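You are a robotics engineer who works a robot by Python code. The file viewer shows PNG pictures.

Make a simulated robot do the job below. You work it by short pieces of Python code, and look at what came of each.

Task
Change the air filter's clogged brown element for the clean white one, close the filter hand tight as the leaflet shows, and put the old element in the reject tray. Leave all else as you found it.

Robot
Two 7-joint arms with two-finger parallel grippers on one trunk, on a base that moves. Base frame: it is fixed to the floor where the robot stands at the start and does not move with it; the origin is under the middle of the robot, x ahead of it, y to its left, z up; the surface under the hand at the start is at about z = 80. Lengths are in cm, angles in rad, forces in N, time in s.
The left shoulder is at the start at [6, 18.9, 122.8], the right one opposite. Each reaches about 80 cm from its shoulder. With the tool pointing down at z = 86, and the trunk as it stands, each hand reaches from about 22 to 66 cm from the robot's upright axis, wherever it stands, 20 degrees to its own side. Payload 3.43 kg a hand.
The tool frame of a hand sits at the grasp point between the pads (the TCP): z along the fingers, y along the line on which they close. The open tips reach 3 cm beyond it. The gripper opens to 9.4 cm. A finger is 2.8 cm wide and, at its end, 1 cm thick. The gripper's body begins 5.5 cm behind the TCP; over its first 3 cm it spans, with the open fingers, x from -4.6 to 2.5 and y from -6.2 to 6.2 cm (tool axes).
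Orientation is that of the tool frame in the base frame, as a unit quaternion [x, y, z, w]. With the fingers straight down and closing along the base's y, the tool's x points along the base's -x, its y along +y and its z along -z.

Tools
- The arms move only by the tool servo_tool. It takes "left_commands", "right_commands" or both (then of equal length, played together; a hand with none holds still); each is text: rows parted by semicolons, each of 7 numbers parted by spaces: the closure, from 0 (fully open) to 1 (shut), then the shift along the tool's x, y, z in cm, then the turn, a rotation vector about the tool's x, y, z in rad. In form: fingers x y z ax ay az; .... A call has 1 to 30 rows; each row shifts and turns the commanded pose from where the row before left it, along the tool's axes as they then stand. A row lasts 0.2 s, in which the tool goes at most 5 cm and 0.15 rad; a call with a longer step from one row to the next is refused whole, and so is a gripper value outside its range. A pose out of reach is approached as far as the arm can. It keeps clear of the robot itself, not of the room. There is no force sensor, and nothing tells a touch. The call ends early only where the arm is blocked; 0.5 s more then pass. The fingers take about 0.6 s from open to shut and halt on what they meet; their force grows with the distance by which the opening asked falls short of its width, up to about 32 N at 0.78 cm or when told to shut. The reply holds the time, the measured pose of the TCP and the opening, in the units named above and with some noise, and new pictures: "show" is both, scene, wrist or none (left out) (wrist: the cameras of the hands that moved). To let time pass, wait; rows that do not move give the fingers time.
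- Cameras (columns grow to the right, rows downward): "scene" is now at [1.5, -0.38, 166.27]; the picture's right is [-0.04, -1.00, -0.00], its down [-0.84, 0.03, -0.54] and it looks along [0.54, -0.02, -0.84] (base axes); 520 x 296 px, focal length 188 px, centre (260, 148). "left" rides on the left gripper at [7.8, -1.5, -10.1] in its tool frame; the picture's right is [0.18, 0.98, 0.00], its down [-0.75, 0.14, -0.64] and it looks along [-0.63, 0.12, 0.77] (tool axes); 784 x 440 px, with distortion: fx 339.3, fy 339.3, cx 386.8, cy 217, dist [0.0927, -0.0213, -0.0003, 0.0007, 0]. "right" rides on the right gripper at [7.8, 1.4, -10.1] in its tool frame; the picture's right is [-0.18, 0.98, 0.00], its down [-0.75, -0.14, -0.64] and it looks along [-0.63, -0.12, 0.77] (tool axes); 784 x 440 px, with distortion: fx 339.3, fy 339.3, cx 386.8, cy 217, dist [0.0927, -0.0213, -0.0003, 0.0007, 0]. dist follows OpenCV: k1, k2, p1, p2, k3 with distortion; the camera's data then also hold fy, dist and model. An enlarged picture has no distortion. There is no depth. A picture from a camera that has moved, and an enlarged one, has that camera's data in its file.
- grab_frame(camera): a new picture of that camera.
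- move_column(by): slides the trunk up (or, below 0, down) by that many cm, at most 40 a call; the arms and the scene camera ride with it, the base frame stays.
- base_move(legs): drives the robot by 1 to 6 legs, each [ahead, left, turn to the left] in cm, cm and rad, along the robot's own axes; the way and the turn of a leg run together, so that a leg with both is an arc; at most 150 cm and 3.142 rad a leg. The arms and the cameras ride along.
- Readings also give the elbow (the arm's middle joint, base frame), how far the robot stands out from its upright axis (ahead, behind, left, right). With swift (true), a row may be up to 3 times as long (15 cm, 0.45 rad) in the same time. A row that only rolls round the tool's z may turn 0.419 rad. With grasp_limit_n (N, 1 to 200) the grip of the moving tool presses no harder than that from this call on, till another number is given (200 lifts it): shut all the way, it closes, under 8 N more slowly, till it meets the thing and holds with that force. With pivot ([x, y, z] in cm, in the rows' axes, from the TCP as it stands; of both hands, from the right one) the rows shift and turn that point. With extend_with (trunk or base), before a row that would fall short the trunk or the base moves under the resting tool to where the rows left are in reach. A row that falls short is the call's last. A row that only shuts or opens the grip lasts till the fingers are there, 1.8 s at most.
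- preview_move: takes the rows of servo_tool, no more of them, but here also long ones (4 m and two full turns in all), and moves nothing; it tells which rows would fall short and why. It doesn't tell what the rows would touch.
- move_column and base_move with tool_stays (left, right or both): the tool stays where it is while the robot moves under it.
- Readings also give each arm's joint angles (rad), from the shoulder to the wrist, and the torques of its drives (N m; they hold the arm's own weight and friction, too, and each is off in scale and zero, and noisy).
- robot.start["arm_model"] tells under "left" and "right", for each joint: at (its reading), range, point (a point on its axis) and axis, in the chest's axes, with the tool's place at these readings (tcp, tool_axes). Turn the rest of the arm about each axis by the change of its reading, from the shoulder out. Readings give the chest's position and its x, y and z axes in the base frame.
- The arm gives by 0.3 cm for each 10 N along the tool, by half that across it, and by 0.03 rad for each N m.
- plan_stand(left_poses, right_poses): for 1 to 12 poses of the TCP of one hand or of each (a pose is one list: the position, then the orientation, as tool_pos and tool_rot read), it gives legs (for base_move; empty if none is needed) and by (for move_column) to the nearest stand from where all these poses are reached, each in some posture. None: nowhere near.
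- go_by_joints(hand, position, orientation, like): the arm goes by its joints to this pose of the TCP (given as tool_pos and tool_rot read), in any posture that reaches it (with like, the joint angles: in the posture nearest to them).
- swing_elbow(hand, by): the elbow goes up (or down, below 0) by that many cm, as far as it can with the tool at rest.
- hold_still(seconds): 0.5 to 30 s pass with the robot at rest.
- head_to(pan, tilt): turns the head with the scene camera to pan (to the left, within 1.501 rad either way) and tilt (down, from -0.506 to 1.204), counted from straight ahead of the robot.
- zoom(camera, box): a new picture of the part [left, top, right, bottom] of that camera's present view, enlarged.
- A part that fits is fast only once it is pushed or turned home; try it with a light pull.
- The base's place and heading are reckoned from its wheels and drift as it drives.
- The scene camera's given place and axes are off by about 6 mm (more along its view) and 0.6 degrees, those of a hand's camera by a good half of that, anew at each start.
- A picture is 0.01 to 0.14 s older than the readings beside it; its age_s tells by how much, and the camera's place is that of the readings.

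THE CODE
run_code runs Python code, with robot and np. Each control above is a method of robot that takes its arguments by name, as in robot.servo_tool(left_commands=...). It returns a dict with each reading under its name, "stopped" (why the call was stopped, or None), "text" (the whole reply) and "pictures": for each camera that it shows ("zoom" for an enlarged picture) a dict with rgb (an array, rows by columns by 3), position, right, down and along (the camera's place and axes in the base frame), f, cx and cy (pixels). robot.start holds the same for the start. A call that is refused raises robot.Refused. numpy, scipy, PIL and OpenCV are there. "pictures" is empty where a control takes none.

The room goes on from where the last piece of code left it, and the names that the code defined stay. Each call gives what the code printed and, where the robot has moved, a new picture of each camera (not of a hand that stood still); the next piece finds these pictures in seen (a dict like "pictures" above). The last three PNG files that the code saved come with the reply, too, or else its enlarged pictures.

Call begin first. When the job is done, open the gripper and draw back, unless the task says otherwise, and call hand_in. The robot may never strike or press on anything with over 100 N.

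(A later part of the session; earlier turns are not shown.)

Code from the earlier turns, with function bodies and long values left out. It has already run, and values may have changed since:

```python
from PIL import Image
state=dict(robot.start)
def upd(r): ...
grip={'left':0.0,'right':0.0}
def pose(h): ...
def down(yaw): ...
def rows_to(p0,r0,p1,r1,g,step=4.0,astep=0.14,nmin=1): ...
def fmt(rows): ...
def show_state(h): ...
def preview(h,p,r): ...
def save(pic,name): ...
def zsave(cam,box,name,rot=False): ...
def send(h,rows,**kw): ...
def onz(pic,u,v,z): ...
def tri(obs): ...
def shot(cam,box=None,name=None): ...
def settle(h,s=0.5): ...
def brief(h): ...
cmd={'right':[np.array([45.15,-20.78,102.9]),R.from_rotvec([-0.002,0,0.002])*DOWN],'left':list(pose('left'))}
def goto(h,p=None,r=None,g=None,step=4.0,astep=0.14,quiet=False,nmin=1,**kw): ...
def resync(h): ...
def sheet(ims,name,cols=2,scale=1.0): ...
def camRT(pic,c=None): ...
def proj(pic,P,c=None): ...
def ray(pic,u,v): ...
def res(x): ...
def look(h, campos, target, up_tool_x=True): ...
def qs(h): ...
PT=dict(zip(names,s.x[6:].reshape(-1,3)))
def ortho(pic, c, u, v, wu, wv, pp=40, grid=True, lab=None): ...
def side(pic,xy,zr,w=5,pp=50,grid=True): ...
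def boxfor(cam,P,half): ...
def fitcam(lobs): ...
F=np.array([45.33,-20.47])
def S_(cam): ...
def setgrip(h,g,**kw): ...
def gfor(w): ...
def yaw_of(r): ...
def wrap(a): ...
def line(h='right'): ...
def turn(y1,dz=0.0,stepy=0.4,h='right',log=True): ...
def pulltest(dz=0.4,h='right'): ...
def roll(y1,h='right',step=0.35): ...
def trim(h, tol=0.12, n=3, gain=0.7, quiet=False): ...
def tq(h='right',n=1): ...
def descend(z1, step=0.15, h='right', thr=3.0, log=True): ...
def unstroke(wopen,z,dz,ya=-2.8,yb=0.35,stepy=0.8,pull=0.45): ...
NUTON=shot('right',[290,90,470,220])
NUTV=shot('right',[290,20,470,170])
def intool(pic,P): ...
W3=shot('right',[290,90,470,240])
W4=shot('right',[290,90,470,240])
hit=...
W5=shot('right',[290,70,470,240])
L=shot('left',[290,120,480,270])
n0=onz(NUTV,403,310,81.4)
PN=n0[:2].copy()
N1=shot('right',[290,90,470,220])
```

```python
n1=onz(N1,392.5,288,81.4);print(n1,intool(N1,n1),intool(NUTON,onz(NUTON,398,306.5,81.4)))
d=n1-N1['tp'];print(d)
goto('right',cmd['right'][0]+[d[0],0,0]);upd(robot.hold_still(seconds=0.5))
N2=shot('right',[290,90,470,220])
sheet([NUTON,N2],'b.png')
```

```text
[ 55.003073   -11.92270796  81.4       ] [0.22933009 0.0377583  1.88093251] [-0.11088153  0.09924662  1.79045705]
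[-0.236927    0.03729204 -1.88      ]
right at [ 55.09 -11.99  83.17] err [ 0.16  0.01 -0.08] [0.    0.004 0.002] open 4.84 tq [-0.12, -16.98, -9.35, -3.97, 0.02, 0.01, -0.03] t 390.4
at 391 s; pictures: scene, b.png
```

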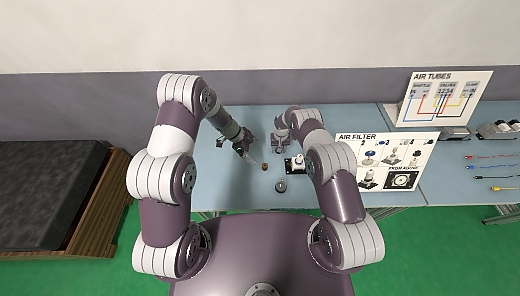

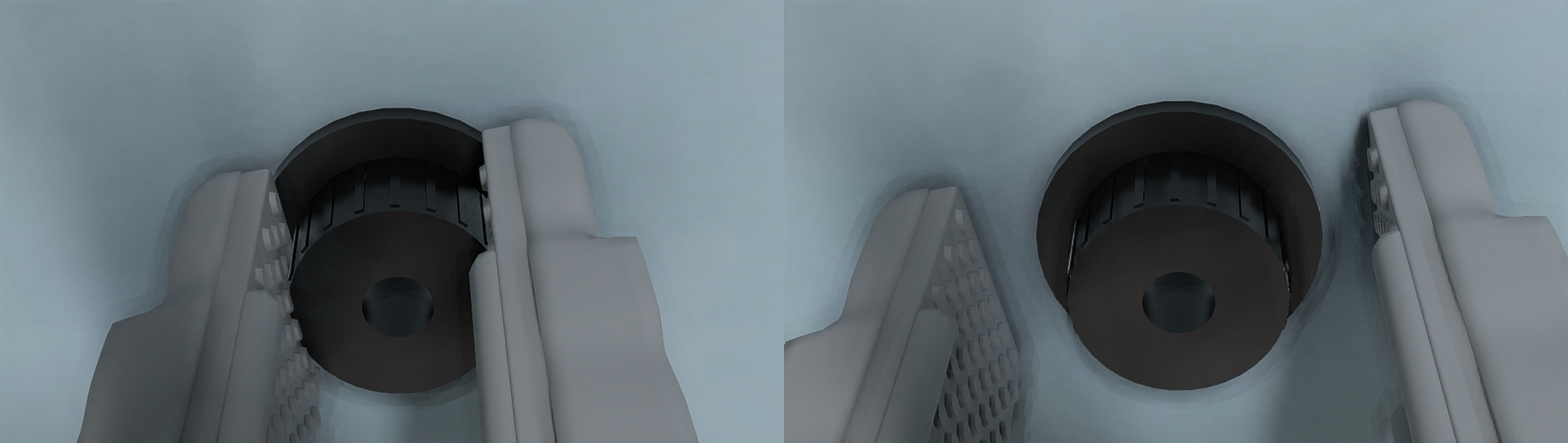

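```python
setgrip('right',gfor(3.1));setgrip('right',1.0,grasp_limit_n=20)
goto('right',[*cmd['right'][0][:2],87],step=1.5)
N3=shot('right',[290,90,470,220])
goto('right',[*PN,98]);goto('right',[*F,98],down(0.3));goto('right',[*F,95.1],step=1);trim('right',0.08)
N4=shot('right',[290,20,470,220]);L=shot('left',[330,180,440,250])
sheet([N3,N4],'b.png')
Image.fromarray(side(L,F,(88,94),3,110)).save('a.png')
```

```text
right grip 0.6702127659574468 open 3.46 at [ 55.1  -11.97  83.15] tq [0.01, -16.22, -9.63, -4.33, 0.0, 0.05, -0.06]
right grip 1.0 open 3.38 at [ 55.11 -11.97  83.14] tq [0.07, -16.78, -9.16, -3.93, 0.0, -0.02, -0.05]
right at [ 54.93 -11.93  86.94] err [ 0.    0.07 -0.06] [ 0.     0.002 -0.002] open 3.38 tq [-0.14, -15.97, -9.91, -4.31, 0.01, 0.08, -0.06] t 395.2
right at [ 55.09 -12.09  98.  ] err [-0.07 -0.09  0.  ] [ 0.     0.002 -0.002] open 3.38 tq [0.08, -15.58, -10.34, -4.81, 0.0, 0.04, -0.04] t 396.3
right at [ 45.41 -20.4   97.91] err [ 0.08  0.07 -0.09] [-0.002  0.002 -0.005] open 3.38 tq [-0.48, -12.06, -9.2, -3.77, -0.08, 0.11, -0.01] t 397.7
right at [ 45.35 -20.35  94.98] err [ 0.02  0.12 -0.12] [-0.002 -0.    -0.005] open 3.38 tq [-0.01, -13.14, -8.72, -3.17, -0.01, 0.07, -0.03] t 398.9
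right trimmed [ 45.42 -20.56  95.01] err [ 0.09 -0.09 -0.09] [-0.002 -0.    -0.005]
at 402 s; pictures: scene, right, b.png, a.png
```

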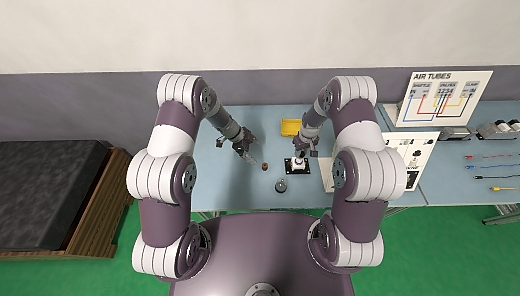

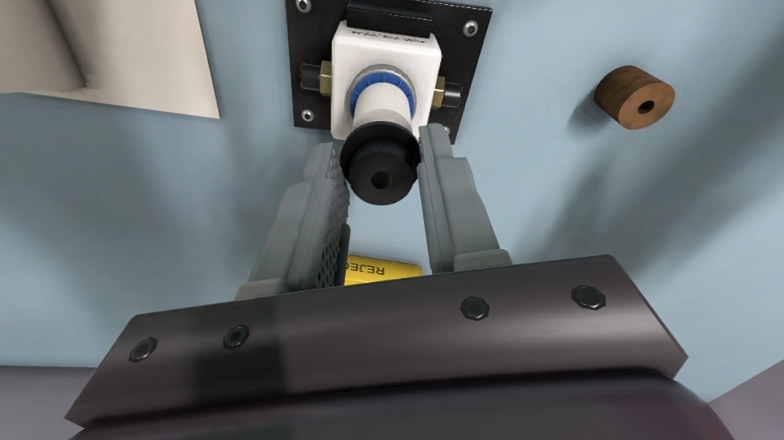

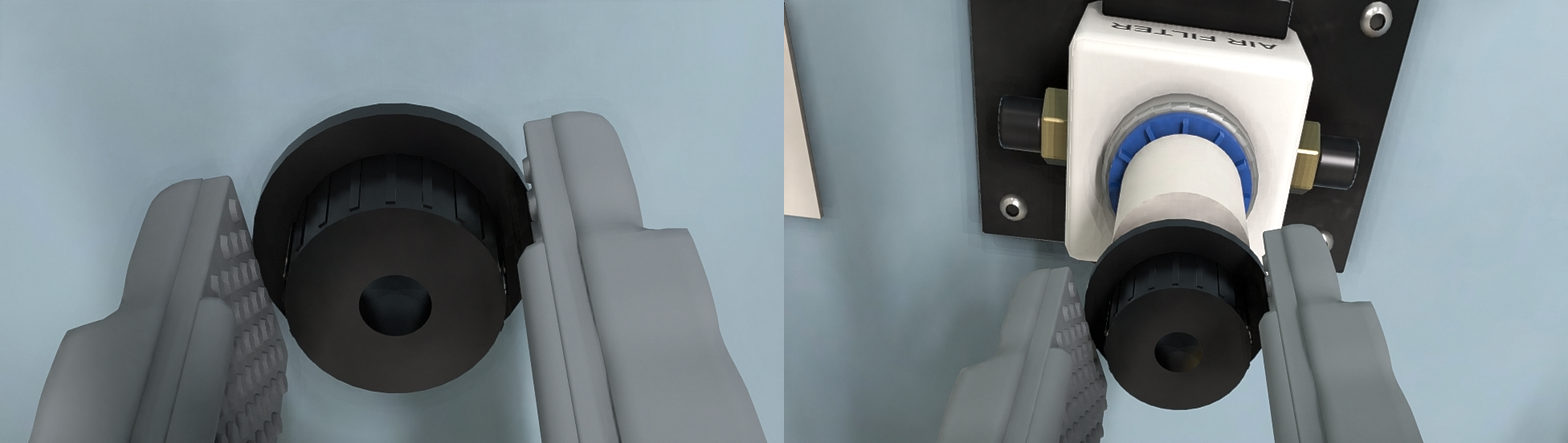

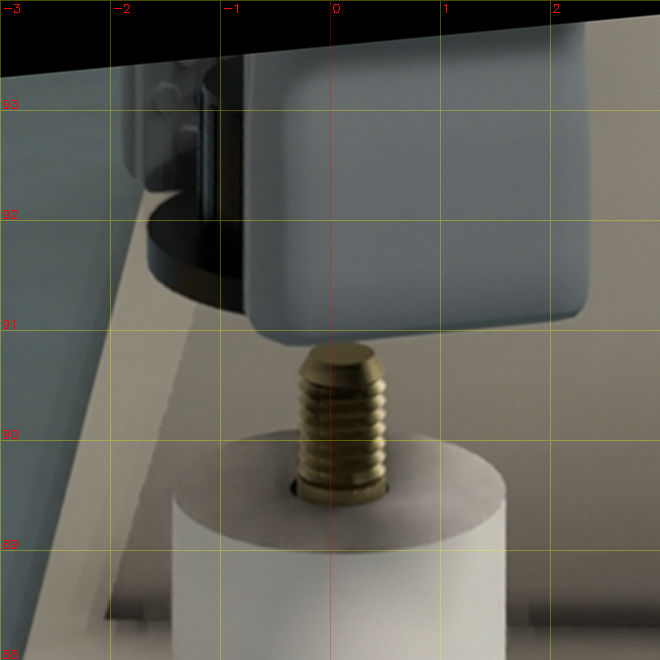

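```python
goto('right',cmd['right'][0]+[0,0.04,0],quiet=True)
hit=descend(93.1,0.12,thr=1.6);print(hit,state['right_opening'])
N5=shot('right',[290,90,470,220]);L=shot('left',[330,180,440,250])
sheet([side(L,F,(88,94),3,90),N5],'a.png')
```

```text
cmd z 94.98 z 94.92 dxy [ 0.01 -0.04] sum -21.8 [  0.46 -13.17  -8.58  -3.16   0.04  -0.04  -0.1 ]
cmd z 94.86 z 94.81 dxy [ 0.01 -0.22] sum -21.5 [  0.19 -12.94  -8.57  -3.48  -0.02  -0.03  -0.08]
cmd z 94.74 z 94.71 dxy [ 0.09 -0.17] sum -21.4 [  0.16 -12.8   -8.6   -3.43   0.03  -0.04  -0.06]
cmd z 94.62 z 94.56 dxy [-0.03 -0.12] sum -21.5 [  0.31 -12.82  -8.63  -3.44   0.02  -0.05  -0.05]
cmd z 94.50 z 94.48 dxy [ 0.07 -0.13] sum -21.3 [ -0.17 -12.83  -8.47  -3.43   0.05  -0.06  -0.06]
cmd z 94.38 z 94.33 dxy [-0.05 -0.15] sum -21.4 [  0.1  -12.69  -8.74  -3.43   0.02  -0.05  -0.04]
cmd z 94.26 z 94.18 dxy [-0.01 -0.21] sum -21.5 [  0.21 -12.91  -8.6   -3.42   0.02  -0.07  -0.06]
cmd z 94.14 z 94.07 dxy [ 0.15 -0.15] sum -21.4 [  0.38 -12.66  -8.7   -3.44   0.08  -0.06  -0.1 ]
cmd z 94.02 z 93.95 dxy [ 0.05 -0.09] sum -21.5 [  0.17 -12.82  -8.63  -3.38   0.02  -0.05  -0.08]
cmd z 93.90 z 93.69 dxy [-0.11 -0.06] sum -20.2 [ -1.29 -12.5   -7.69  -2.09   0.18   0.44  -0.06]
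cmd z 93.78 z 93.76 dxy [ 0.05 -0.17] sum -20.4 [ -0.7  -12.1   -8.25  -2.8    0.08   0.23  -0.03]
cmd z 93.66 z 93.52 dxy [-0.18 -0.09] sum -20.7 [ -1.99 -12.94  -7.74  -2.17   0.4    0.37  -0.02]
cmd z 93.54 z 93.38 dxy [ 0.07 -0.14] sum -19.6 [ -2.47 -12.48  -7.12  -1.7    0.41   0.44   0.01]
True 3.38
at 410 s; pictures: scene, right, a.png
```

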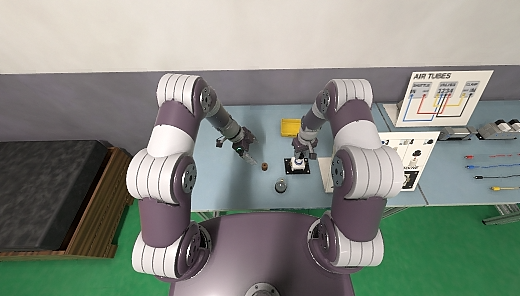

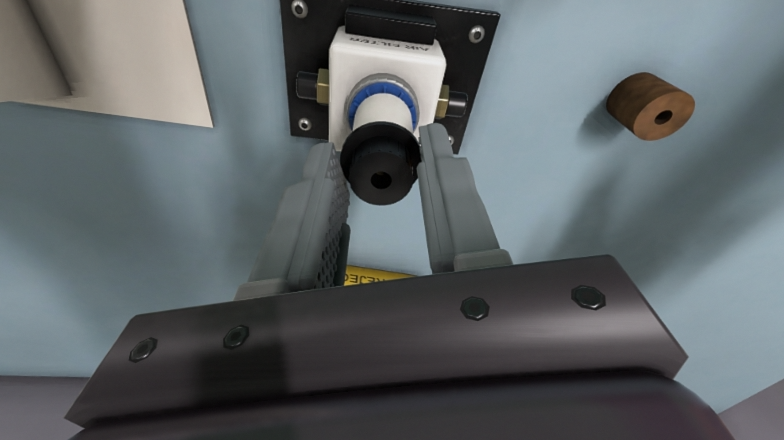

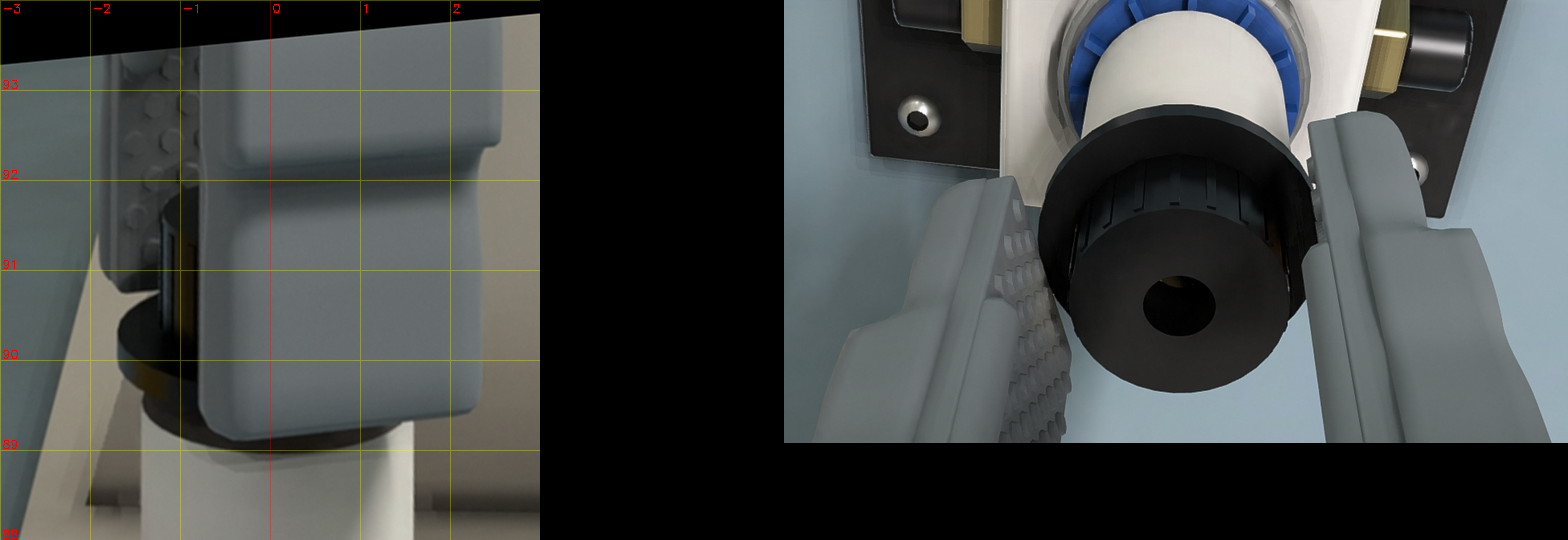

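```python
setgrip('right',gfor(4.4))
goto('right',[*F,93.85],down(0.35));trim('right',0.09)
N6=shot('right',[290,90,470,220]);L=shot('left',[330,180,440,250])
setgrip('right',gfor(3.0));setgrip('right',1.0,grasp_limit_n=20)
N7=shot('right',[290,90,470,220])
sheet([N6,N7],'b.png');Image.fromarray(side(L,F,(88,94),3,90)).save('a.png')
if state['right_opening']<2.7:
    goto('right',cmd['right'][0]+[0,0,-0.15],quiet=True);line()
    turn(-2.8,-0.06,0.55)
    print(pulltest(0.5))
```

```text
right grip 0.5319148936170213 open 4.4 at [ 45.13 -20.45  93.55] tq [-0.05, -12.77, -8.69, -3.14, 0.0, 0.02, -0.06]
right at [ 45.22 -20.51  93.85] err [-0.11 -0.04  0.  ] [0.004 0.001 0.002] open 4.4 tq [0.16, -12.4, -8.85, -3.46, -0.02, 0.05, -0.07] t 411.5
right trimmed [ 45.4  -20.54  93.85] err [ 0.07 -0.07  0.  ] [0.004 0.001 0.002]
right grip 0.6808510638297873 open 3.0 at [ 45.27 -20.39  93.84] tq [-0.31, -12.85, -8.72, -3.06, -0.06, 0.03, -0.02]
right grip 1.0 open 2.47 at [ 45.41 -20.6   93.71] tq [-0.87, -12.44, -7.81, -2.07, 0.23, 0.51, -0.09]
cmd 0.350 meas 0.350 lag 0.000 dp [ 0.08 -0.13  0.01] z 93.71 open 2.47 tq [-2.9, -10.96, -7.28, -2.09, 0.45, 0.4, 0.0]
cmd -0.175 meas -0.176 lag 0.001 dp [ 0.08 -0.18  0.01] z 93.70 open 2.47 tq [-2.06, -11.33, -7.13, -2.08, 0.59, 0.54, -0.08]
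cmd -0.700 meas -0.702 lag 0.002 dp [ 0.01 -0.15  0.15] z 93.83 open 2.47 tq [-2.08, -11.1, -6.47, -1.49, 0.56, 0.18, 0.0]
cmd -1.225 meas -1.225 lag 0.000 dp [-0.02 -0.17  0.14] z 93.81 open 2.47 tq [-2.15, -11.88, -8.08, -3.1, 0.68, -0.14, -0.1]
cmd -1.750 meas -1.752 lag 0.002 dp [ 0.   -0.22  0.02] z 93.68 open 2.48 tq [-2.8, -11.55, -8.17, -3.08, 0.56, -0.06, -0.07]
cmd -2.275 meas -2.272 lag -0.003 dp [-0.03 -0.2   0.02] z 93.67 open 2.48 tq [-2.1, -11.84, -8.05, -3.09, 0.49, -0.03, -0.03]
cmd -2.800 meas -2.802 lag 0.002 dp [-0.09  0.    0.08] z 93.72 open 2.48 tq [-2.18, -13.78, -9.2, -3.96, 0.39, -0.67, -0.08]
cmd -2.800 meas -2.800 lag -0.000 dp [-0.09  0.   -0.41] z 93.73 open 2.48 tq [-1.55, -16.41, -11.74, -4.66, 0.45, 0.1, -0.1]
pull rise 0.01
cmd -2.800 meas -2.800 lag -0.000 dp [-0.09  0.    0.08] z 93.72 open 2.48 tq [-2.11, -12.62, -8.3, -3.4, 0.4, -0.53, -0.02]
False
at 426 s; pictures: scene, right, b.png, a.png
```

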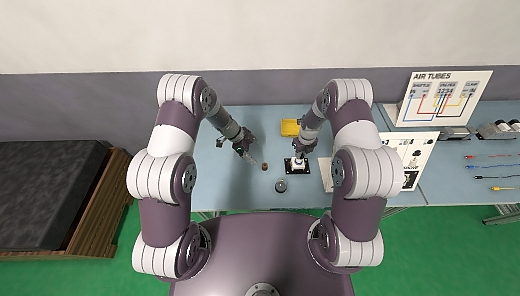

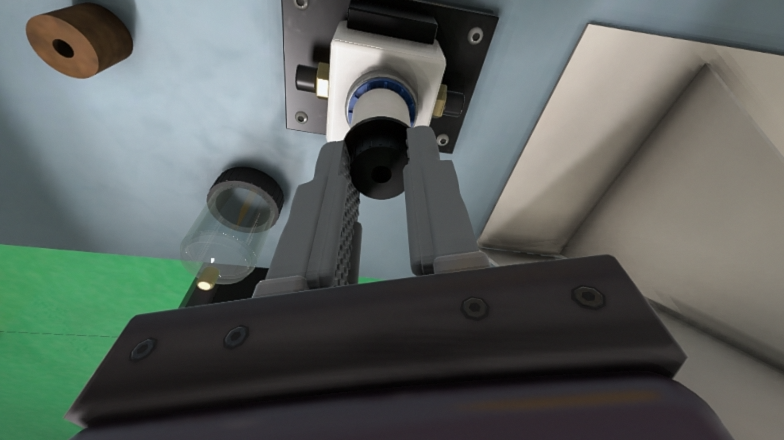

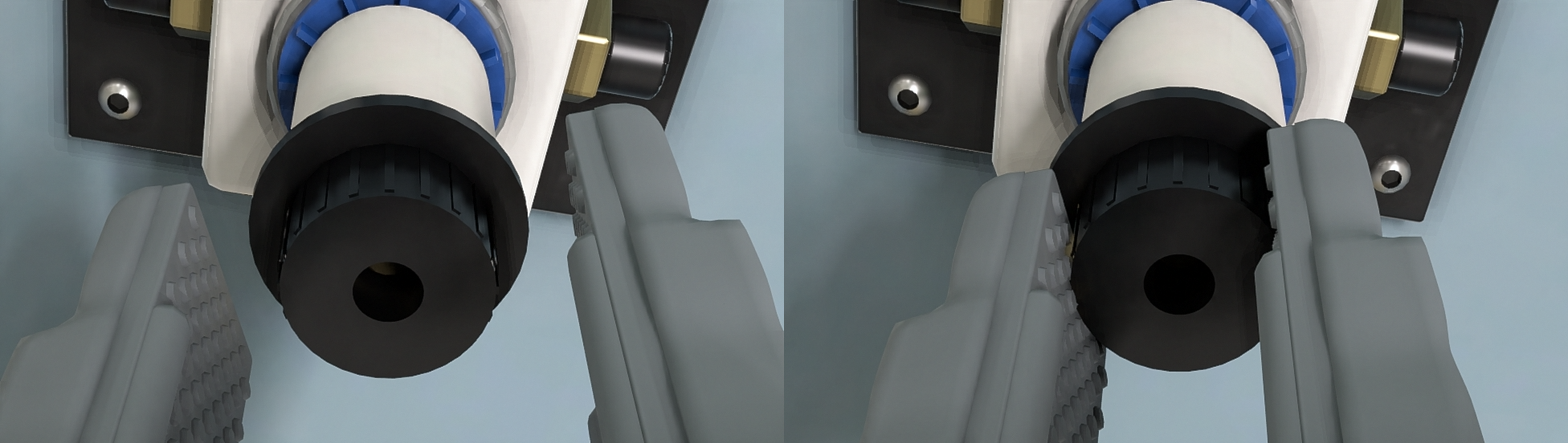

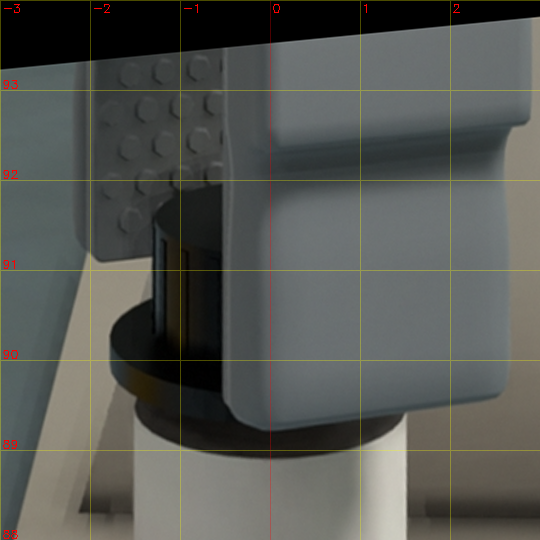

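```python
F2=np.array([45.33,-20.55])
def instroke(wopen,z,dz,ya=0.35,yb=-2.8,stepy=0.8,lim=0.12,wmax=2.7,verbose=True):
    setgrip('right',gfor(wopen));roll(ya);goto('right',[*F2,z],quiet=True);trim('right');setgrip('right',1.0)
    if state['right_opening']>wmax: print('odd grip');return 0,True
    return cont(yb,dz,stepy,lim,verbose)
def cont(yb,dz,stepy,lim,verbose=True):
    y0=yaw_of(cmd['right'][1]);n=int(np.ceil(abs(yb-y0)/stepy-1e-6));p0=cmd['right'][0].copy()
    for i in range(1,n+1):
        y=y0+(yb-y0)*i/n
        r=goto('right',p0+[0,0,dz*i/n],down(y),quiet=True)
        if verbose: line()
        if r['stopped'] or tq()[6]+0.055>lim: return y0-y,True
    return y0-yb,False
nut_in=3.15
for k in range(5):
    a,stop=instroke(4.0,93.78-0.02*nut_in,-0.06);nut_in+=a;print('in',nut_in,stop)
    if stop:break
setgrip('right',gfor(4.0));roll(-1.57)
L=shot('left',[330,170,440,240]);Image.fromarray(side(L,F,(87,93),3,100)).save('a.png')
```

```text
right grip 0.574468085106383 open 4.03 at [ 45.28 -20.52  93.74] tq [0.13, -12.98, -8.84, -3.19, 0.0, -0.01, -0.07]
right trimmed [ 45.3  -20.58  93.67] err [-0.03 -0.03 -0.05] [ 0.002  0.002 -0.006]
right grip 1.0 open 2.45 at [ 45.26 -20.6   93.68] tq [0.17, -13.14, -8.63, -3.06, -0.09, -0.03, -0.06]
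cmd -0.437 meas -0.440 lag 0.002 dp [-0.06  0.   -0.04] z 93.66 open 2.45 tq [0.49, -13.05, -8.85, -3.21, -0.08, 0.03, 0.01]
cmd -1.225 meas -1.225 lag 0.000 dp [ 0.04  0.11 -0.13] z 93.56 open 2.45 tq [0.41, -13.09, -8.87, -3.27, 0.04, -0.11, 0.01]
cmd -2.012 meas -2.020 lag 0.007 dp [ 0.08  0.11 -0.13] z 93.54 open 2.45 tq [0.58, -13.17, -8.58, -2.36, -0.08, 0.6, -0.02]
cmd -2.800 meas -2.804 lag 0.004 dp [0.08 0.04 0.  ] z 93.66 open 2.45 tq [0.61, -13.28, -8.7, -2.33, -0.1, 0.63, -0.06]
in 6.3 False
right grip 0.574468085106383 open 4.05 at [ 45.36 -20.67  93.77] tq [0.0, -12.87, -8.72, -3.18, -0.03, -0.02, -0.06]
right trimmed [ 45.3  -20.58  93.74] err [-0.03 -0.03  0.09] [ 0.002  0.    -0.002]
right grip 1.0 open 2.45 at [ 45.19 -20.67  93.66] tq [-0.69, -12.98, -8.68, -2.93, 0.14, 0.02, -0.02]
cmd -0.437 meas -0.443 lag 0.006 dp [-0.05 -0.02 -0.04] z 93.60 open 2.45 tq [1.37, -13.27, -8.88, -3.22, -0.28, -0.1, -0.07]
cmd -1.225 meas -1.235 lag 0.010 dp [-0.06  0.17 -0.02] z 93.60 open 2.45 tq [1.64, -12.81, -9.03, -3.61, -0.39, 0.1, -0.09]
cmd -2.012 meas -2.020 lag 0.007 dp [0.04 0.11 0.09] z 93.70 open 2.45 tq [1.98, -12.68, -7.21, -1.16, -0.22, 0.83, -0.01]
cmd -2.800 meas -2.808 lag 0.008 dp [ 0.08 -0.1   0.04] z 93.63 open 2.45 tq [0.65, -11.41, -6.88, -1.0, -0.12, 1.34, -0.15]
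in 9.45 False
right grip 0.574468085106383 open 4.04 at [ 45.16 -20.77  93.59] tq [0.06, -12.95, -8.75, -3.36, 0.01, 0.0, -0.08]
right trimmed [ 45.4  -20.63  93.64] err [ 0.07 -0.08  0.05] [-0.006 -0.003 -0.002]
right grip 1.0 open 2.48 at [ 45.37 -20.61  93.65] tq [0.59, -13.61, -9.66, -4.33, -0.12, -0.66, -0.03]
cmd -0.437 meas -0.441 lag 0.004 dp [ 0.05 -0.1   0.06] z 93.64 open 2.48 tq [0.41, -13.57, -10.28, -4.78, -0.08, -0.55, -0.07]
cmd -1.225 meas -1.233 lag 0.008 dp [ 0.02 -0.13  0.06] z 93.62 open 2.48 tq [-0.74, -15.29, -10.78, -4.97, 0.08, -0.59, -0.06]
cmd -2.012 meas -2.017 lag 0.005 dp [ 0.07 -0.15  0.08] z 93.63 open 2.48 tq [-0.67, -13.28, -10.07, -4.68, 0.23, -0.68, -0.05]
cmd -2.800 meas -2.804 lag 0.004 dp [ 0.04 -0.11  0.08] z 93.61 open 2.48 tq [0.51, -14.33, -10.29, -4.75, -0.17, -0.81, -0.08]
in 12.6 False
right grip 0.574468085106383 open 4.06 at [ 45.44 -20.53  93.63] tq [-0.02, -12.57, -8.81, -3.28, 0.01, -0.01, -0.08]
right trimmed [ 45.42 -20.47  93.56] err [0.09 0.08 0.03] [-0.002  0.002  0.002]
right grip 1.0 open 2.49 at [ 45.39 -20.49  93.57] tq [0.2, -12.74, -9.0, -3.88, -0.05, -0.58, -0.08]
cmd -0.437 meas -0.436 lag -0.002 dp [0.07 0.02 0.05] z 93.56 open 2.49 tq [-0.97, -12.1, -8.23, -3.06, 0.28, -0.1, -0.06]
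cmd -1.225 meas -1.225 lag 0.000 dp [ 0.03 -0.18  0.08] z 93.58 open 2.49 tq [-2.18, -12.53, -8.13, -3.07, 0.63, -0.29, -0.05]
cmd -2.012 meas -2.014 lag 0.002 dp [-0.01 -0.18  0.08] z 93.56 open 2.49 tq [-2.34, -13.79, -9.39, -4.06, 0.43, -0.69, -0.06]
cmd -2.800 meas -2.800 lag -0.000 dp [-0.02 -0.15  0.07] z 93.54 open 2.49 tq [-1.99, -13.38, -10.36, -5.12, 0.24, -0.98, -0.03]
in 15.75 False
right grip 0.574468085106383 open 4.03 at [ 45.47 -20.42  93.53] tq [0.51, -13.49, -8.56, -2.91, -0.01, -0.12, -0.09]
right trimmed [ 45.42 -20.48  93.56] err [0.09 0.07 0.09] [ 0.  0. -0.]
right grip 1.0 open 2.46 at [ 45.33 -20.6   93.64] tq [-0.85, -12.83, -8.76, -3.27, 0.16, 0.16, -0.04]
cmd -0.437 meas -0.438 lag 0.000 dp [ 0.01 -0.09  0.17] z 93.62 open 2.46 tq [-1.01, -12.81, -8.87, -3.37, 0.12, 0.09, -0.13]
cmd -1.225 meas -1.230 lag 0.005 dp [-0.03 -0.19  0.06] z 93.50 open 2.46 tq [-1.93, -13.22, -8.65, -3.17, 0.57, -0.13, -0.07]
cmd -2.012 meas -2.013 lag 0.000 dp [-0.08 -0.18  0.06] z 93.48 open 2.46 tq [-2.14, -12.88, -8.76, -3.28, 0.63, 0.01, -0.09]
cmd -2.800 meas -2.802 lag 0.002 dp [-0.08 -0.16  0.05] z 93.46 open 2.46 tq [-0.93, -14.09, -9.71, -4.17, 0.04, -0.66, -0.03]
in 18.9 False
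right grip 0.574468085106383 open 4.07 at [ 45.38 -20.65  93.54] tq [-0.13, -12.81, -8.74, -3.15, 0.03, -0.02, -0.08]
at 490 s; pictures: scene, right, a.png
```

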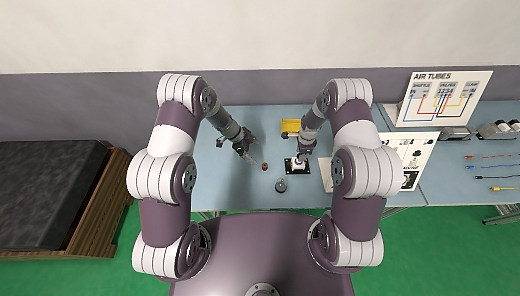

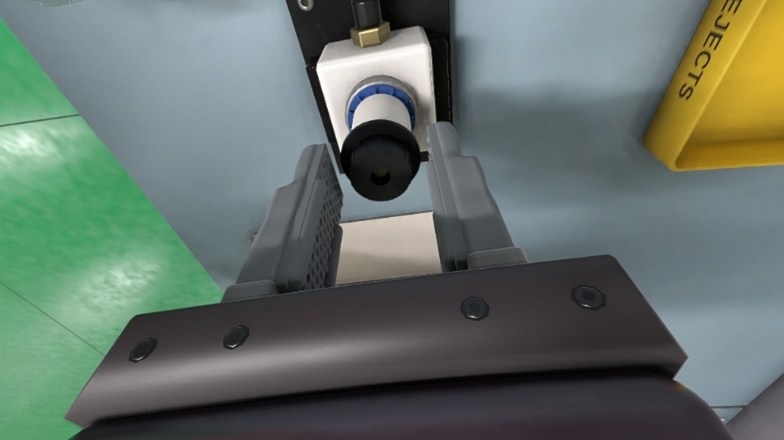

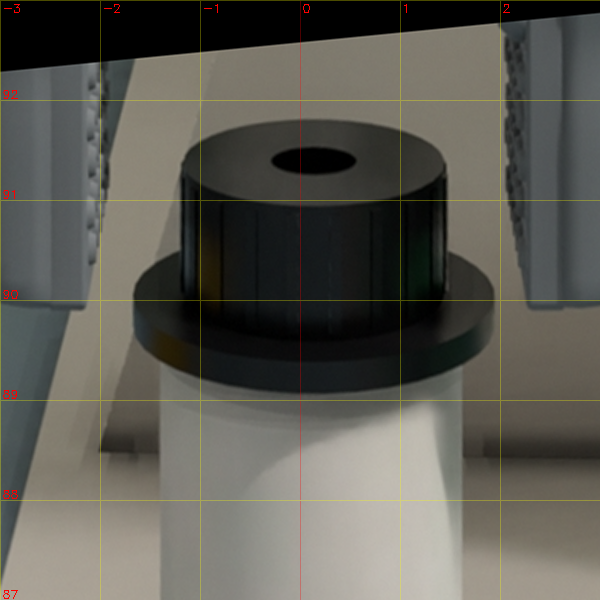

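```python
F2=np.array([45.33,-20.52])
for k in range(3):
    a,stop=instroke(4.0,93.72-0.02*nut_in,-0.06,stepy=0.25,lim=0.11);nut_in+=a;print('in',nut_in,stop)
    if stop:break
```

```text
right grip 0.574468085106383 open 4.07 at [ 45.43 -20.65  93.62] tq [-0.06, -13.06, -8.64, -3.19, 0.03, 0.0, -0.03]
right trimmed [ 45.42 -20.58  93.36] err [ 0.09 -0.06  0.02] [ 0.002  0.002 -0.   ]
right grip 1.0 open 2.44 at [ 45.39 -20.53  93.32] tq [-0.9, -13.15, -8.49, -2.93, 0.2, -0.09, -0.07]
cmd 0.108 meas 0.110 lag -0.002 dp [ 0.06 -0.04 -0.03] z 93.31 open 2.44 tq [-2.1, -12.77, -8.55, -2.89, 0.31, 0.08, -0.03]
cmd -0.135 meas -0.130 lag -0.005 dp [ 0.1  -0.16 -0.1 ] z 93.23 open 2.44 tq [-1.87, -12.42, -7.67, -2.01, 0.57, 0.46, 0.0]
cmd -0.377 meas -0.374 lag -0.003 dp [ 0.09 -0.19 -0.11] z 93.22 open 2.44 tq [-2.28, -12.47, -7.71, -1.97, 0.36, 0.38, -0.01]
cmd -0.619 meas -0.620 lag 0.001 dp [ 0.07 -0.21 -0.1 ] z 93.22 open 2.44 tq [-2.24, -12.72, -7.63, -2.03, 0.55, 0.33, -0.04]
cmd -0.862 meas -0.858 lag -0.003 dp [ 0.2  -0.05 -0.09] z 93.23 open 2.44 tq [-1.99, -12.41, -8.68, -2.95, 0.44, 0.16, -0.06]
cmd -1.104 meas -1.098 lag -0.006 dp [ 0.18 -0.07 -0.08] z 93.23 open 2.44 tq [-2.04, -13.14, -8.61, -3.01, 0.53, -0.04, 0.01]
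cmd -1.346 meas -1.343 lag -0.004 dp [ 0.15 -0.07 -0.09] z 93.22 open 2.44 tq [-2.23, -13.19, -8.4, -2.95, 0.49, -0.09, -0.03]
cmd -1.588 meas -1.584 lag -0.005 dp [-0.03 -0.2   0.03] z 93.34 open 2.44 tq [-3.04, -13.04, -8.41, -2.93, 0.76, -0.07, -0.03]
cmd -1.831 meas -1.832 lag 0.001 dp [-0.05 -0.19  0.04] z 93.34 open 2.44 tq [-3.54, -13.58, -9.25, -3.89, 0.65, -0.5, -0.03]
cmd -2.073 meas -2.071 lag -0.002 dp [-0.07 -0.18  0.03] z 93.33 open 2.44 tq [-2.98, -13.3, -9.54, -3.9, 0.57, -0.64, -0.03]
cmd -2.315 meas -2.307 lag -0.008 dp [-0.05 -0.07  0.02] z 93.31 open 2.44 tq [-3.08, -13.31, -9.54, -4.16, 0.77, -0.46, -0.03]
cmd -2.558 meas -2.555 lag -0.003 dp [-0.06 -0.05  0.02] z 93.31 open 2.44 tq [-3.22, -14.15, -9.51, -3.92, 0.56, -0.63, -0.03]
cmd -2.800 meas -2.800 lag 0.000 dp [-0.07 -0.02  0.02] z 93.30 open 2.44 tq [-2.22, -13.82, -9.83, -4.05, 0.3, -0.23, -0.09]
in 22.049999999999997 False
right grip 0.574468085106383 open 4.06 at [ 45.27 -20.4   93.38] tq [0.05, -13.16, -8.76, -3.23, 0.01, -0.02, -0.07]
right trimmed [ 45.39 -20.55  93.19] err [ 0.06 -0.03 -0.09] [0.003 0.005 0.002]
right grip 1.0 open 2.45 at [ 45.33 -20.66  93.37] tq [0.13, -12.46, -7.8, -2.65, 0.0, -0.15, -0.09]
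cmd 0.108 meas 0.104 lag 0.004 dp [ 0.   -0.16  0.1 ] z 93.37 open 2.45 tq [0.06, -12.59, -7.45, -1.71, -0.04, 0.52, -0.08]
cmd -0.135 meas -0.132 lag -0.003 dp [ 0.   -0.17  0.09] z 93.36 open 2.45 tq [-0.77, -11.91, -7.45, -1.76, 0.2, 0.65, 0.0]
cmd -0.377 meas -0.374 lag -0.003 dp [-0.01 -0.18  0.09] z 93.36 open 2.45 tq [-0.74, -12.38, -7.39, -1.59, 0.32, 0.62, -0.03]
cmd -0.619 meas -0.620 lag 0.001 dp [ 0.   -0.19  0.09] z 93.35 open 2.45 tq [-0.98, -12.62, -8.53, -2.97, 0.22, 0.29, -0.04]
cmd -0.862 meas -0.862 lag 0.000 dp [ 0.04 -0.12 -0.11] z 93.15 open 2.45 tq [-0.91, -12.24, -7.77, -2.06, 0.26, 0.46, 0.0]
cmd -1.104 meas -1.103 lag -0.001 dp [ 0.02 -0.13 -0.11] z 93.14 open 2.45 tq [-0.94, -12.46, -7.69, -1.96, 0.24, 0.48, -0.06]
cmd -1.346 meas -1.347 lag 0.001 dp [ 0.01 -0.13 -0.11] z 93.14 open 2.45 tq [-1.03, -12.69, -7.55, -1.86, 0.16, 0.49, -0.03]
cmd -1.588 meas -1.588 lag -0.001 dp [-0.01 -0.13 -0.1 ] z 93.14 open 2.45 tq [-1.05, -12.63, -7.62, -1.82, 0.18, 0.51, -0.01]
cmd -1.831 meas -1.827 lag -0.003 dp [ 0.01 -0.17  0.02] z 93.26 open 2.45 tq [-0.77, -12.78, -8.55, -3.16, 0.35, 0.16, -0.03]
cmd -2.073 meas -2.074 lag 0.001 dp [ 0.   -0.16  0.03] z 93.26 open 2.45 tq [-0.82, -13.14, -8.41, -2.92, 0.32, -0.15, 0.06]
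in 24.47307692307692 True
at 518 s; pictures: scene, right
```

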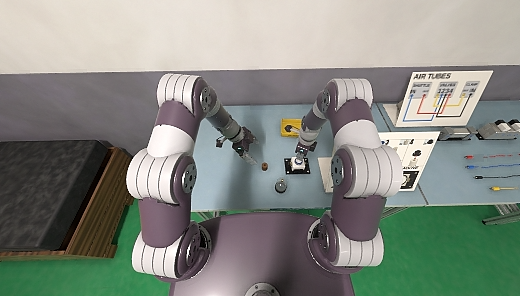

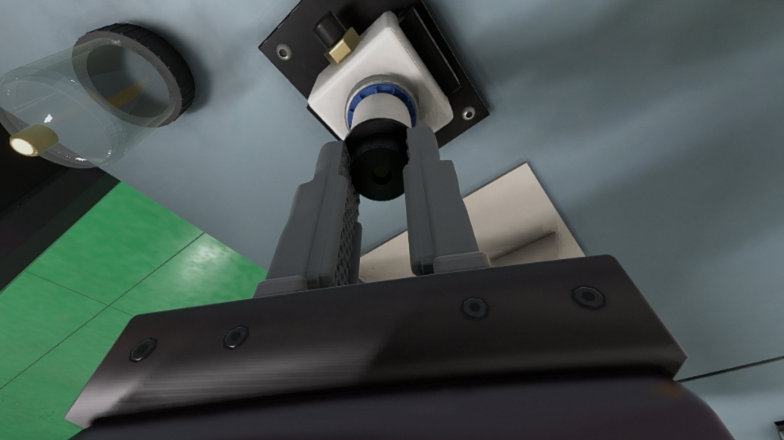

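```python
def tq7(n=3):
    v=[tq()[6]]
    for i in range(n-1):
        send('right',[[grip['right'],0,0,0,0,0,0]]);v.append(tq()[6])
    return float(np.mean(v))+0.055
def creep(yb,stepy,lim,n=3):
    y0=yaw_of(cmd['right'][1]);y=y0
    while y>yb+1e-6:
        y=max(yb,y-stepy);r=goto('right',r=down(y),quiet=True);t=tq7(n)
        pm,rm=pose('right')
        print('turned %.2f lag %.3f tq7 %.3f z %.2f open %.2f'%(y0-y,wrap(y-yaw_of(rm)),t,pm[2],state['right_opening']))
        if t>lim or r['stopped']: return y0-y,True
    return y0-y,False
setgrip('right',gfor(4.0));roll(0.35);goto('right',[*F2,93.2],quiet=True);trim('right');setgrip('right',1.0,grasp_limit_n=200)
K0=shot('right',[290,70,470,220])
a,stop=creep(-1.6,0.08,0.16);nut_in+=a;print(nut_in,stop)
K1=shot('right',[290,70,470,220]);sheet([K0,K1],'a.png')
```

```text
right grip 0.574468085106383 open 4.09 at [ 45.36 -20.39  93.29] tq [0.0, -12.8, -8.81, -3.17, 0.04, 0.01, -0.07]
right trimmed [ 45.28 -20.44  93.19] err [-0.05  0.08 -0.01] [0.003 0.005 0.002]
right grip 1.0 open 2.47 at [ 45.22 -20.46  93.22] tq [-1.51, -12.64, -7.95, -2.24, 0.23, 0.43, -0.03]
turned 0.08 lag 0.001 tq7 0.072 z 93.22 open 2.47
turned 0.16 lag -0.000 tq7 0.075 z 93.22 open 2.47
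turned 0.24 lag -0.000 tq7 0.075 z 93.22 open 2.47
turned 0.32 lag 0.000 tq7 0.068 z 93.21 open 2.47
turned 0.40 lag -0.004 tq7 0.092 z 93.21 open 2.47
turned 0.48 lag -0.002 tq7 0.092 z 93.21 open 2.47
turned 0.56 lag -0.002 tq7 0.105 z 93.21 open 2.47
turned 0.64 lag -0.007 tq7 0.105 z 93.21 open 2.47
turned 0.72 lag -0.004 tq7 0.118 z 93.21 open 2.47
turned 0.80 lag -0.004 tq7 0.105 z 93.21 open 2.47
turned 0.88 lag -0.002 tq7 0.105 z 93.20 open 2.47
turned 0.96 lag -0.005 tq7 0.098 z 93.20 open 2.47
turned 1.04 lag -0.007 tq7 0.095 z 93.20 open 2.47
turned 1.12 lag -0.001 tq7 0.162 z 93.20 open 2.47
25.59307692307692 True
at 539 s; pictures: scene, right, a.png
```

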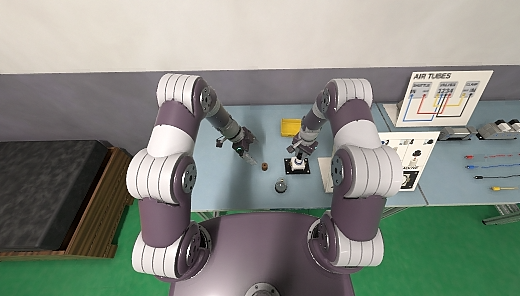

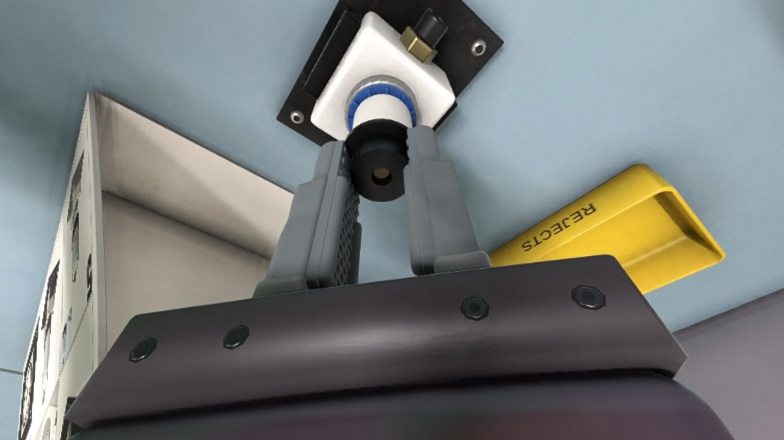

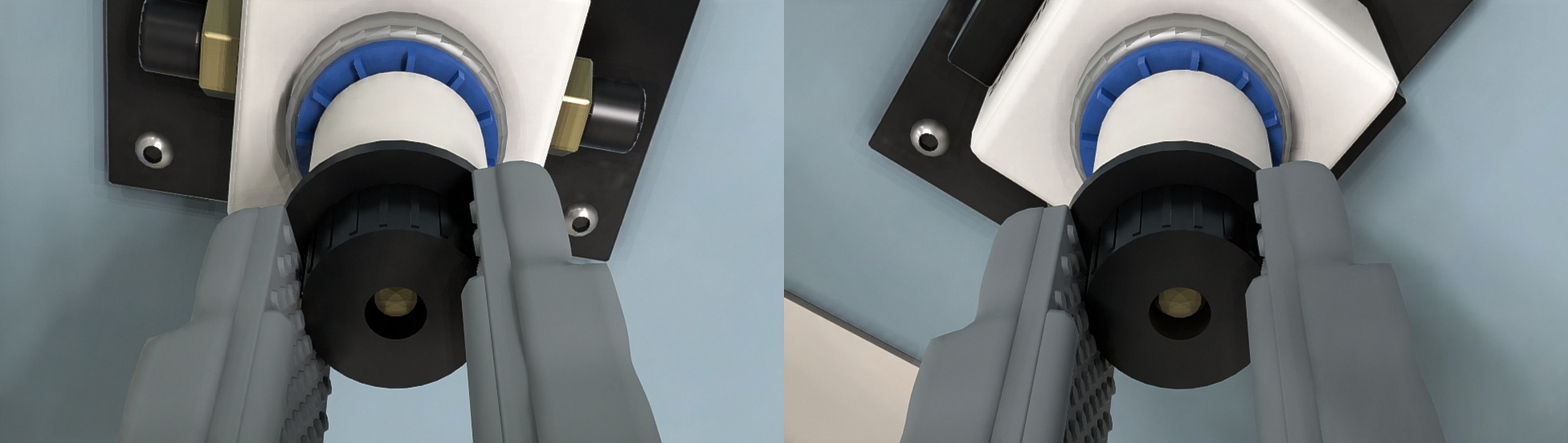

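```python
a,stop=creep(yaw_of(cmd['right'][1])-0.2,0.015,0.26);nut_in+=a;print(nut_in,stop)
K2=shot('right',[290,70,470,220]);sheet([K1,K2],'a.png')
```

```text
turned 0.02 lag -0.005 tq7 0.162 z 93.20 open 2.47
turned 0.03 lag -0.007 tq7 0.182 z 93.20 open 2.47
turned 0.05 lag -0.007 tq7 0.182 z 93.20 open 2.47
turned 0.06 lag -0.007 tq7 0.172 z 93.20 open 2.47
turned 0.08 lag -0.006 tq7 0.112 z 93.20 open 2.47
turned 0.09 lag -0.004 tq7 0.122 z 93.20 open 2.47
turned 0.11 lag -0.008 tq7 0.152 z 93.20 open 2.47
turned 0.12 lag -0.010 tq7 0.188 z 93.20 open 2.47
turned 0.14 lag -0.009 tq7 0.155 z 93.20 open 2.47
turned 0.15 lag -0.009 tq7 0.192 z 93.20 open 2.47
turned 0.17 lag -0.006 tq7 0.205 z 93.20 open 2.47
turned 0.18 lag -0.006 tq7 0.178 z 93.20 open 2.47
turned 0.20 lag -0.006 tq7 0.185 z 93.20 open 2.47
turned 0.20 lag -0.005 tq7 0.155 z 93.20 open 2.47
25.79307692307692 False
at 553 s; pictures: scene, right, a.png
```

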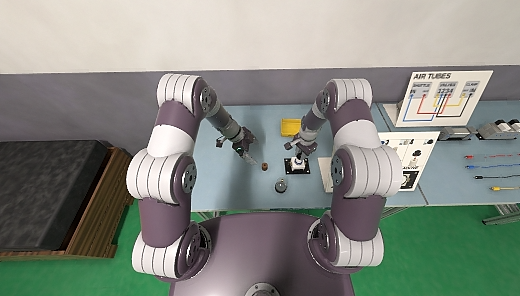

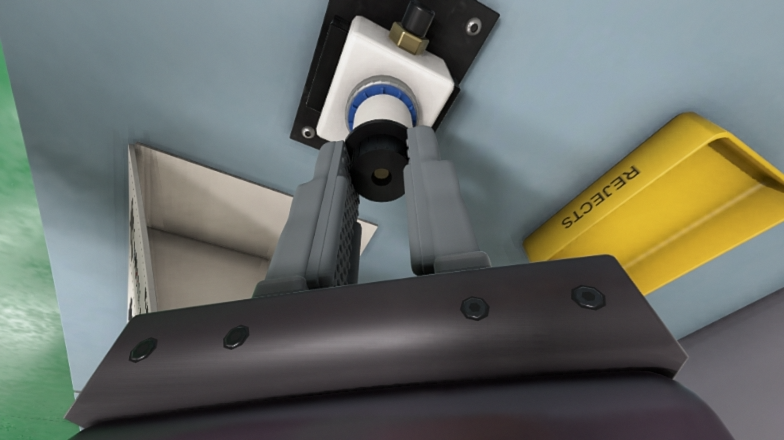

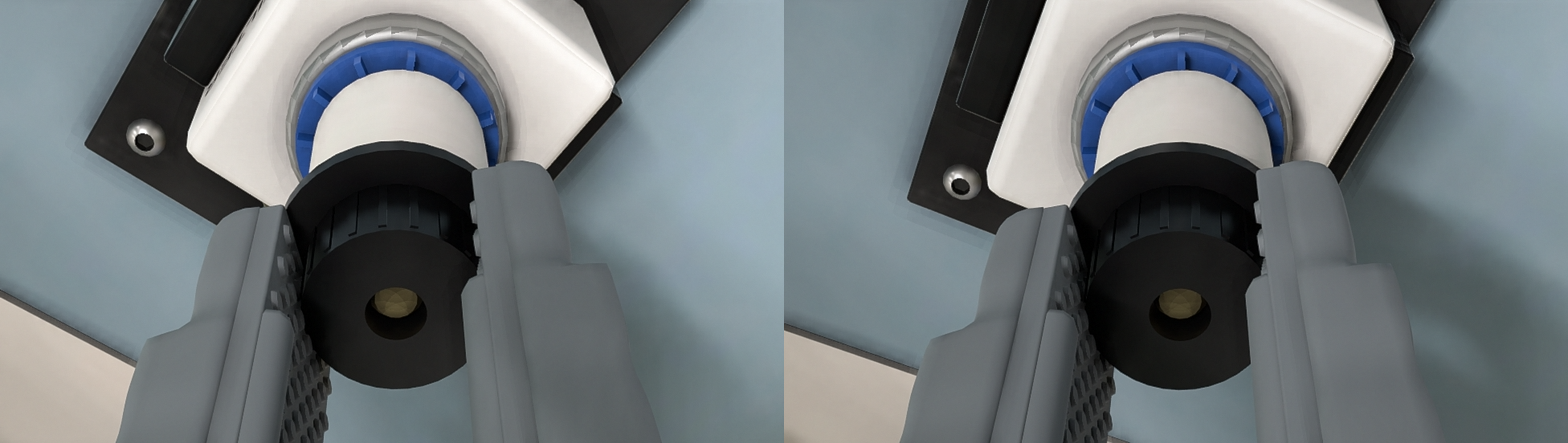

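```python
a,stop=creep(yaw_of(cmd['right'][1])-0.8,0.04,0.27);nut_in+=a;print(nut_in,stop)
K3=shot('right',[290,70,470,220]);sheet([K2,K3],'a.png')
```

```text
turned 0.04 lag -0.004 tq7 0.168 z 93.20 open 2.47
turned 0.08 lag -0.005 tq7 0.188 z 93.20 open 2.47
turned 0.12 lag -0.003 tq7 0.218 z 93.22 open 2.47
turned 0.16 lag -0.004 tq7 0.195 z 93.22 open 2.47
turned 0.20 lag -0.005 tq7 0.158 z 93.26 open 2.47
turned 0.24 lag 0.001 tq7 0.168 z 93.26 open 2.47
turned 0.28 lag -0.003 tq7 0.105 z 93.26 open 2.46
turned 0.32 lag -0.000 tq7 0.145 z 93.26 open 2.45
turned 0.36 lag -0.003 tq7 0.145 z 93.18 open 2.44
turned 0.40 lag -0.005 tq7 0.152 z 93.18 open 2.43
turned 0.44 lag -0.005 tq7 0.235 z 93.18 open 2.43
turned 0.48 lag -0.007 tq7 0.248 z 93.18 open 2.43
turned 0.52 lag -0.005 tq7 0.268 z 93.18 open 2.43
turned 0.56 lag -0.004 tq7 0.268 z 93.18 open 2.43
turned 0.60 lag -0.008 tq7 0.245 z 93.18 open 2.43
turned 0.64 lag -0.005 tq7 0.255 z 93.31 open 2.43
turned 0.68 lag -0.004 tq7 0.298 z 93.31 open 2.43
26.47307692307692 True
at 571 s; pictures: scene, right, a.png
```

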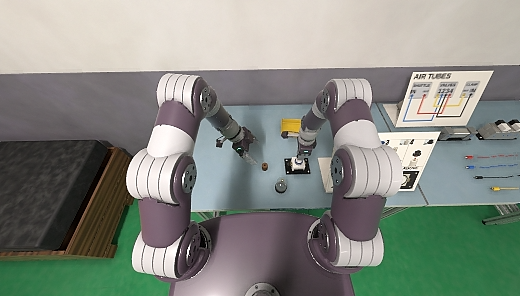

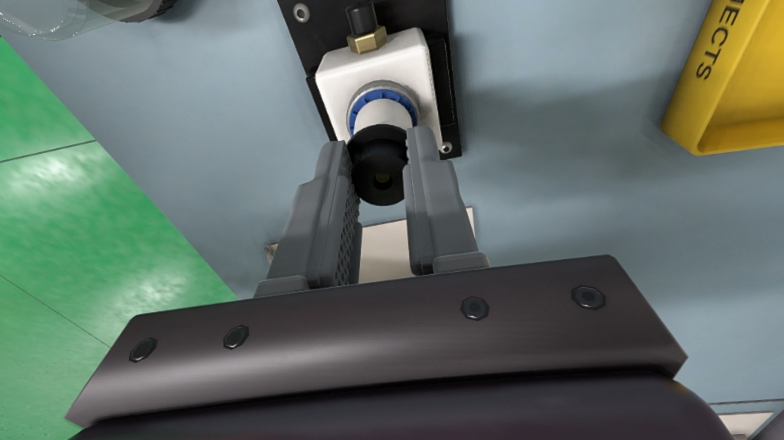

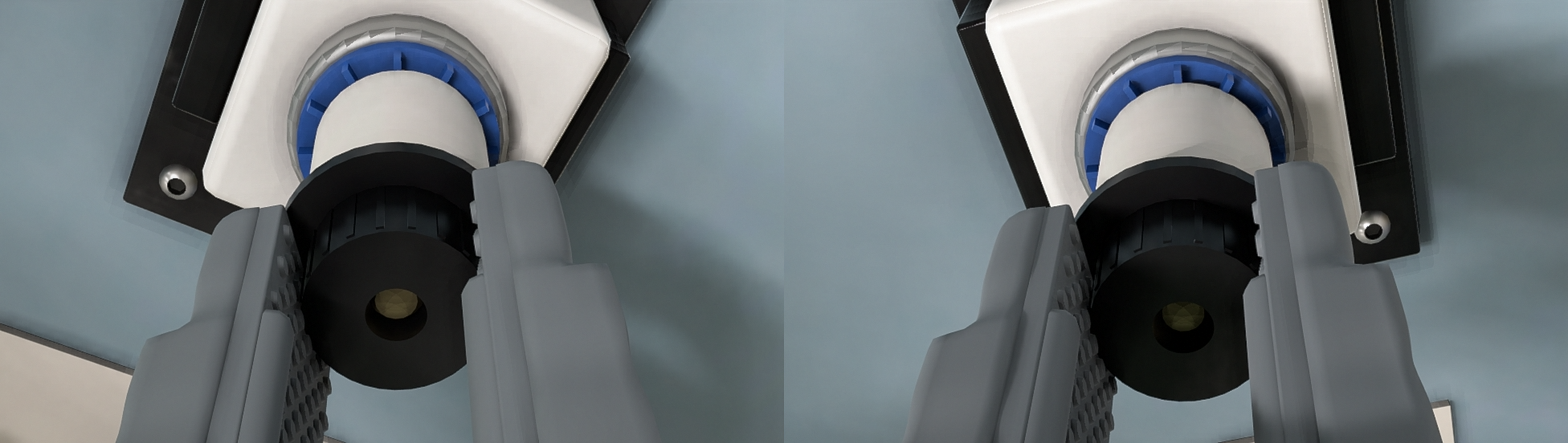

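```python
setgrip('right',gfor(4.6))
goto('right',[*F,98.5],down(-1.57),step=2)
L=shot('left',[290,120,480,270]);V=shot('right',[290,20,470,170])
sheet([side(L,F,(83,93),4,65),V],'a.png')
```

```text
right grip 0.5106382978723405 open 4.62 at [ 45.24 -20.41  93.19] tq [-0.07, -13.36, -8.65, -3.09, 0.02, -0.01, -0.06]
right at [ 45.2  -20.35  98.49] err [-0.13  0.12 -0.01] [ 0.003  0.    -0.002] open 4.62 tq [0.11, -11.96, -9.18, -3.74, 0.02, 0.08, -0.02] t 573.5
at 573 s; pictures: scene, right, a.png
```

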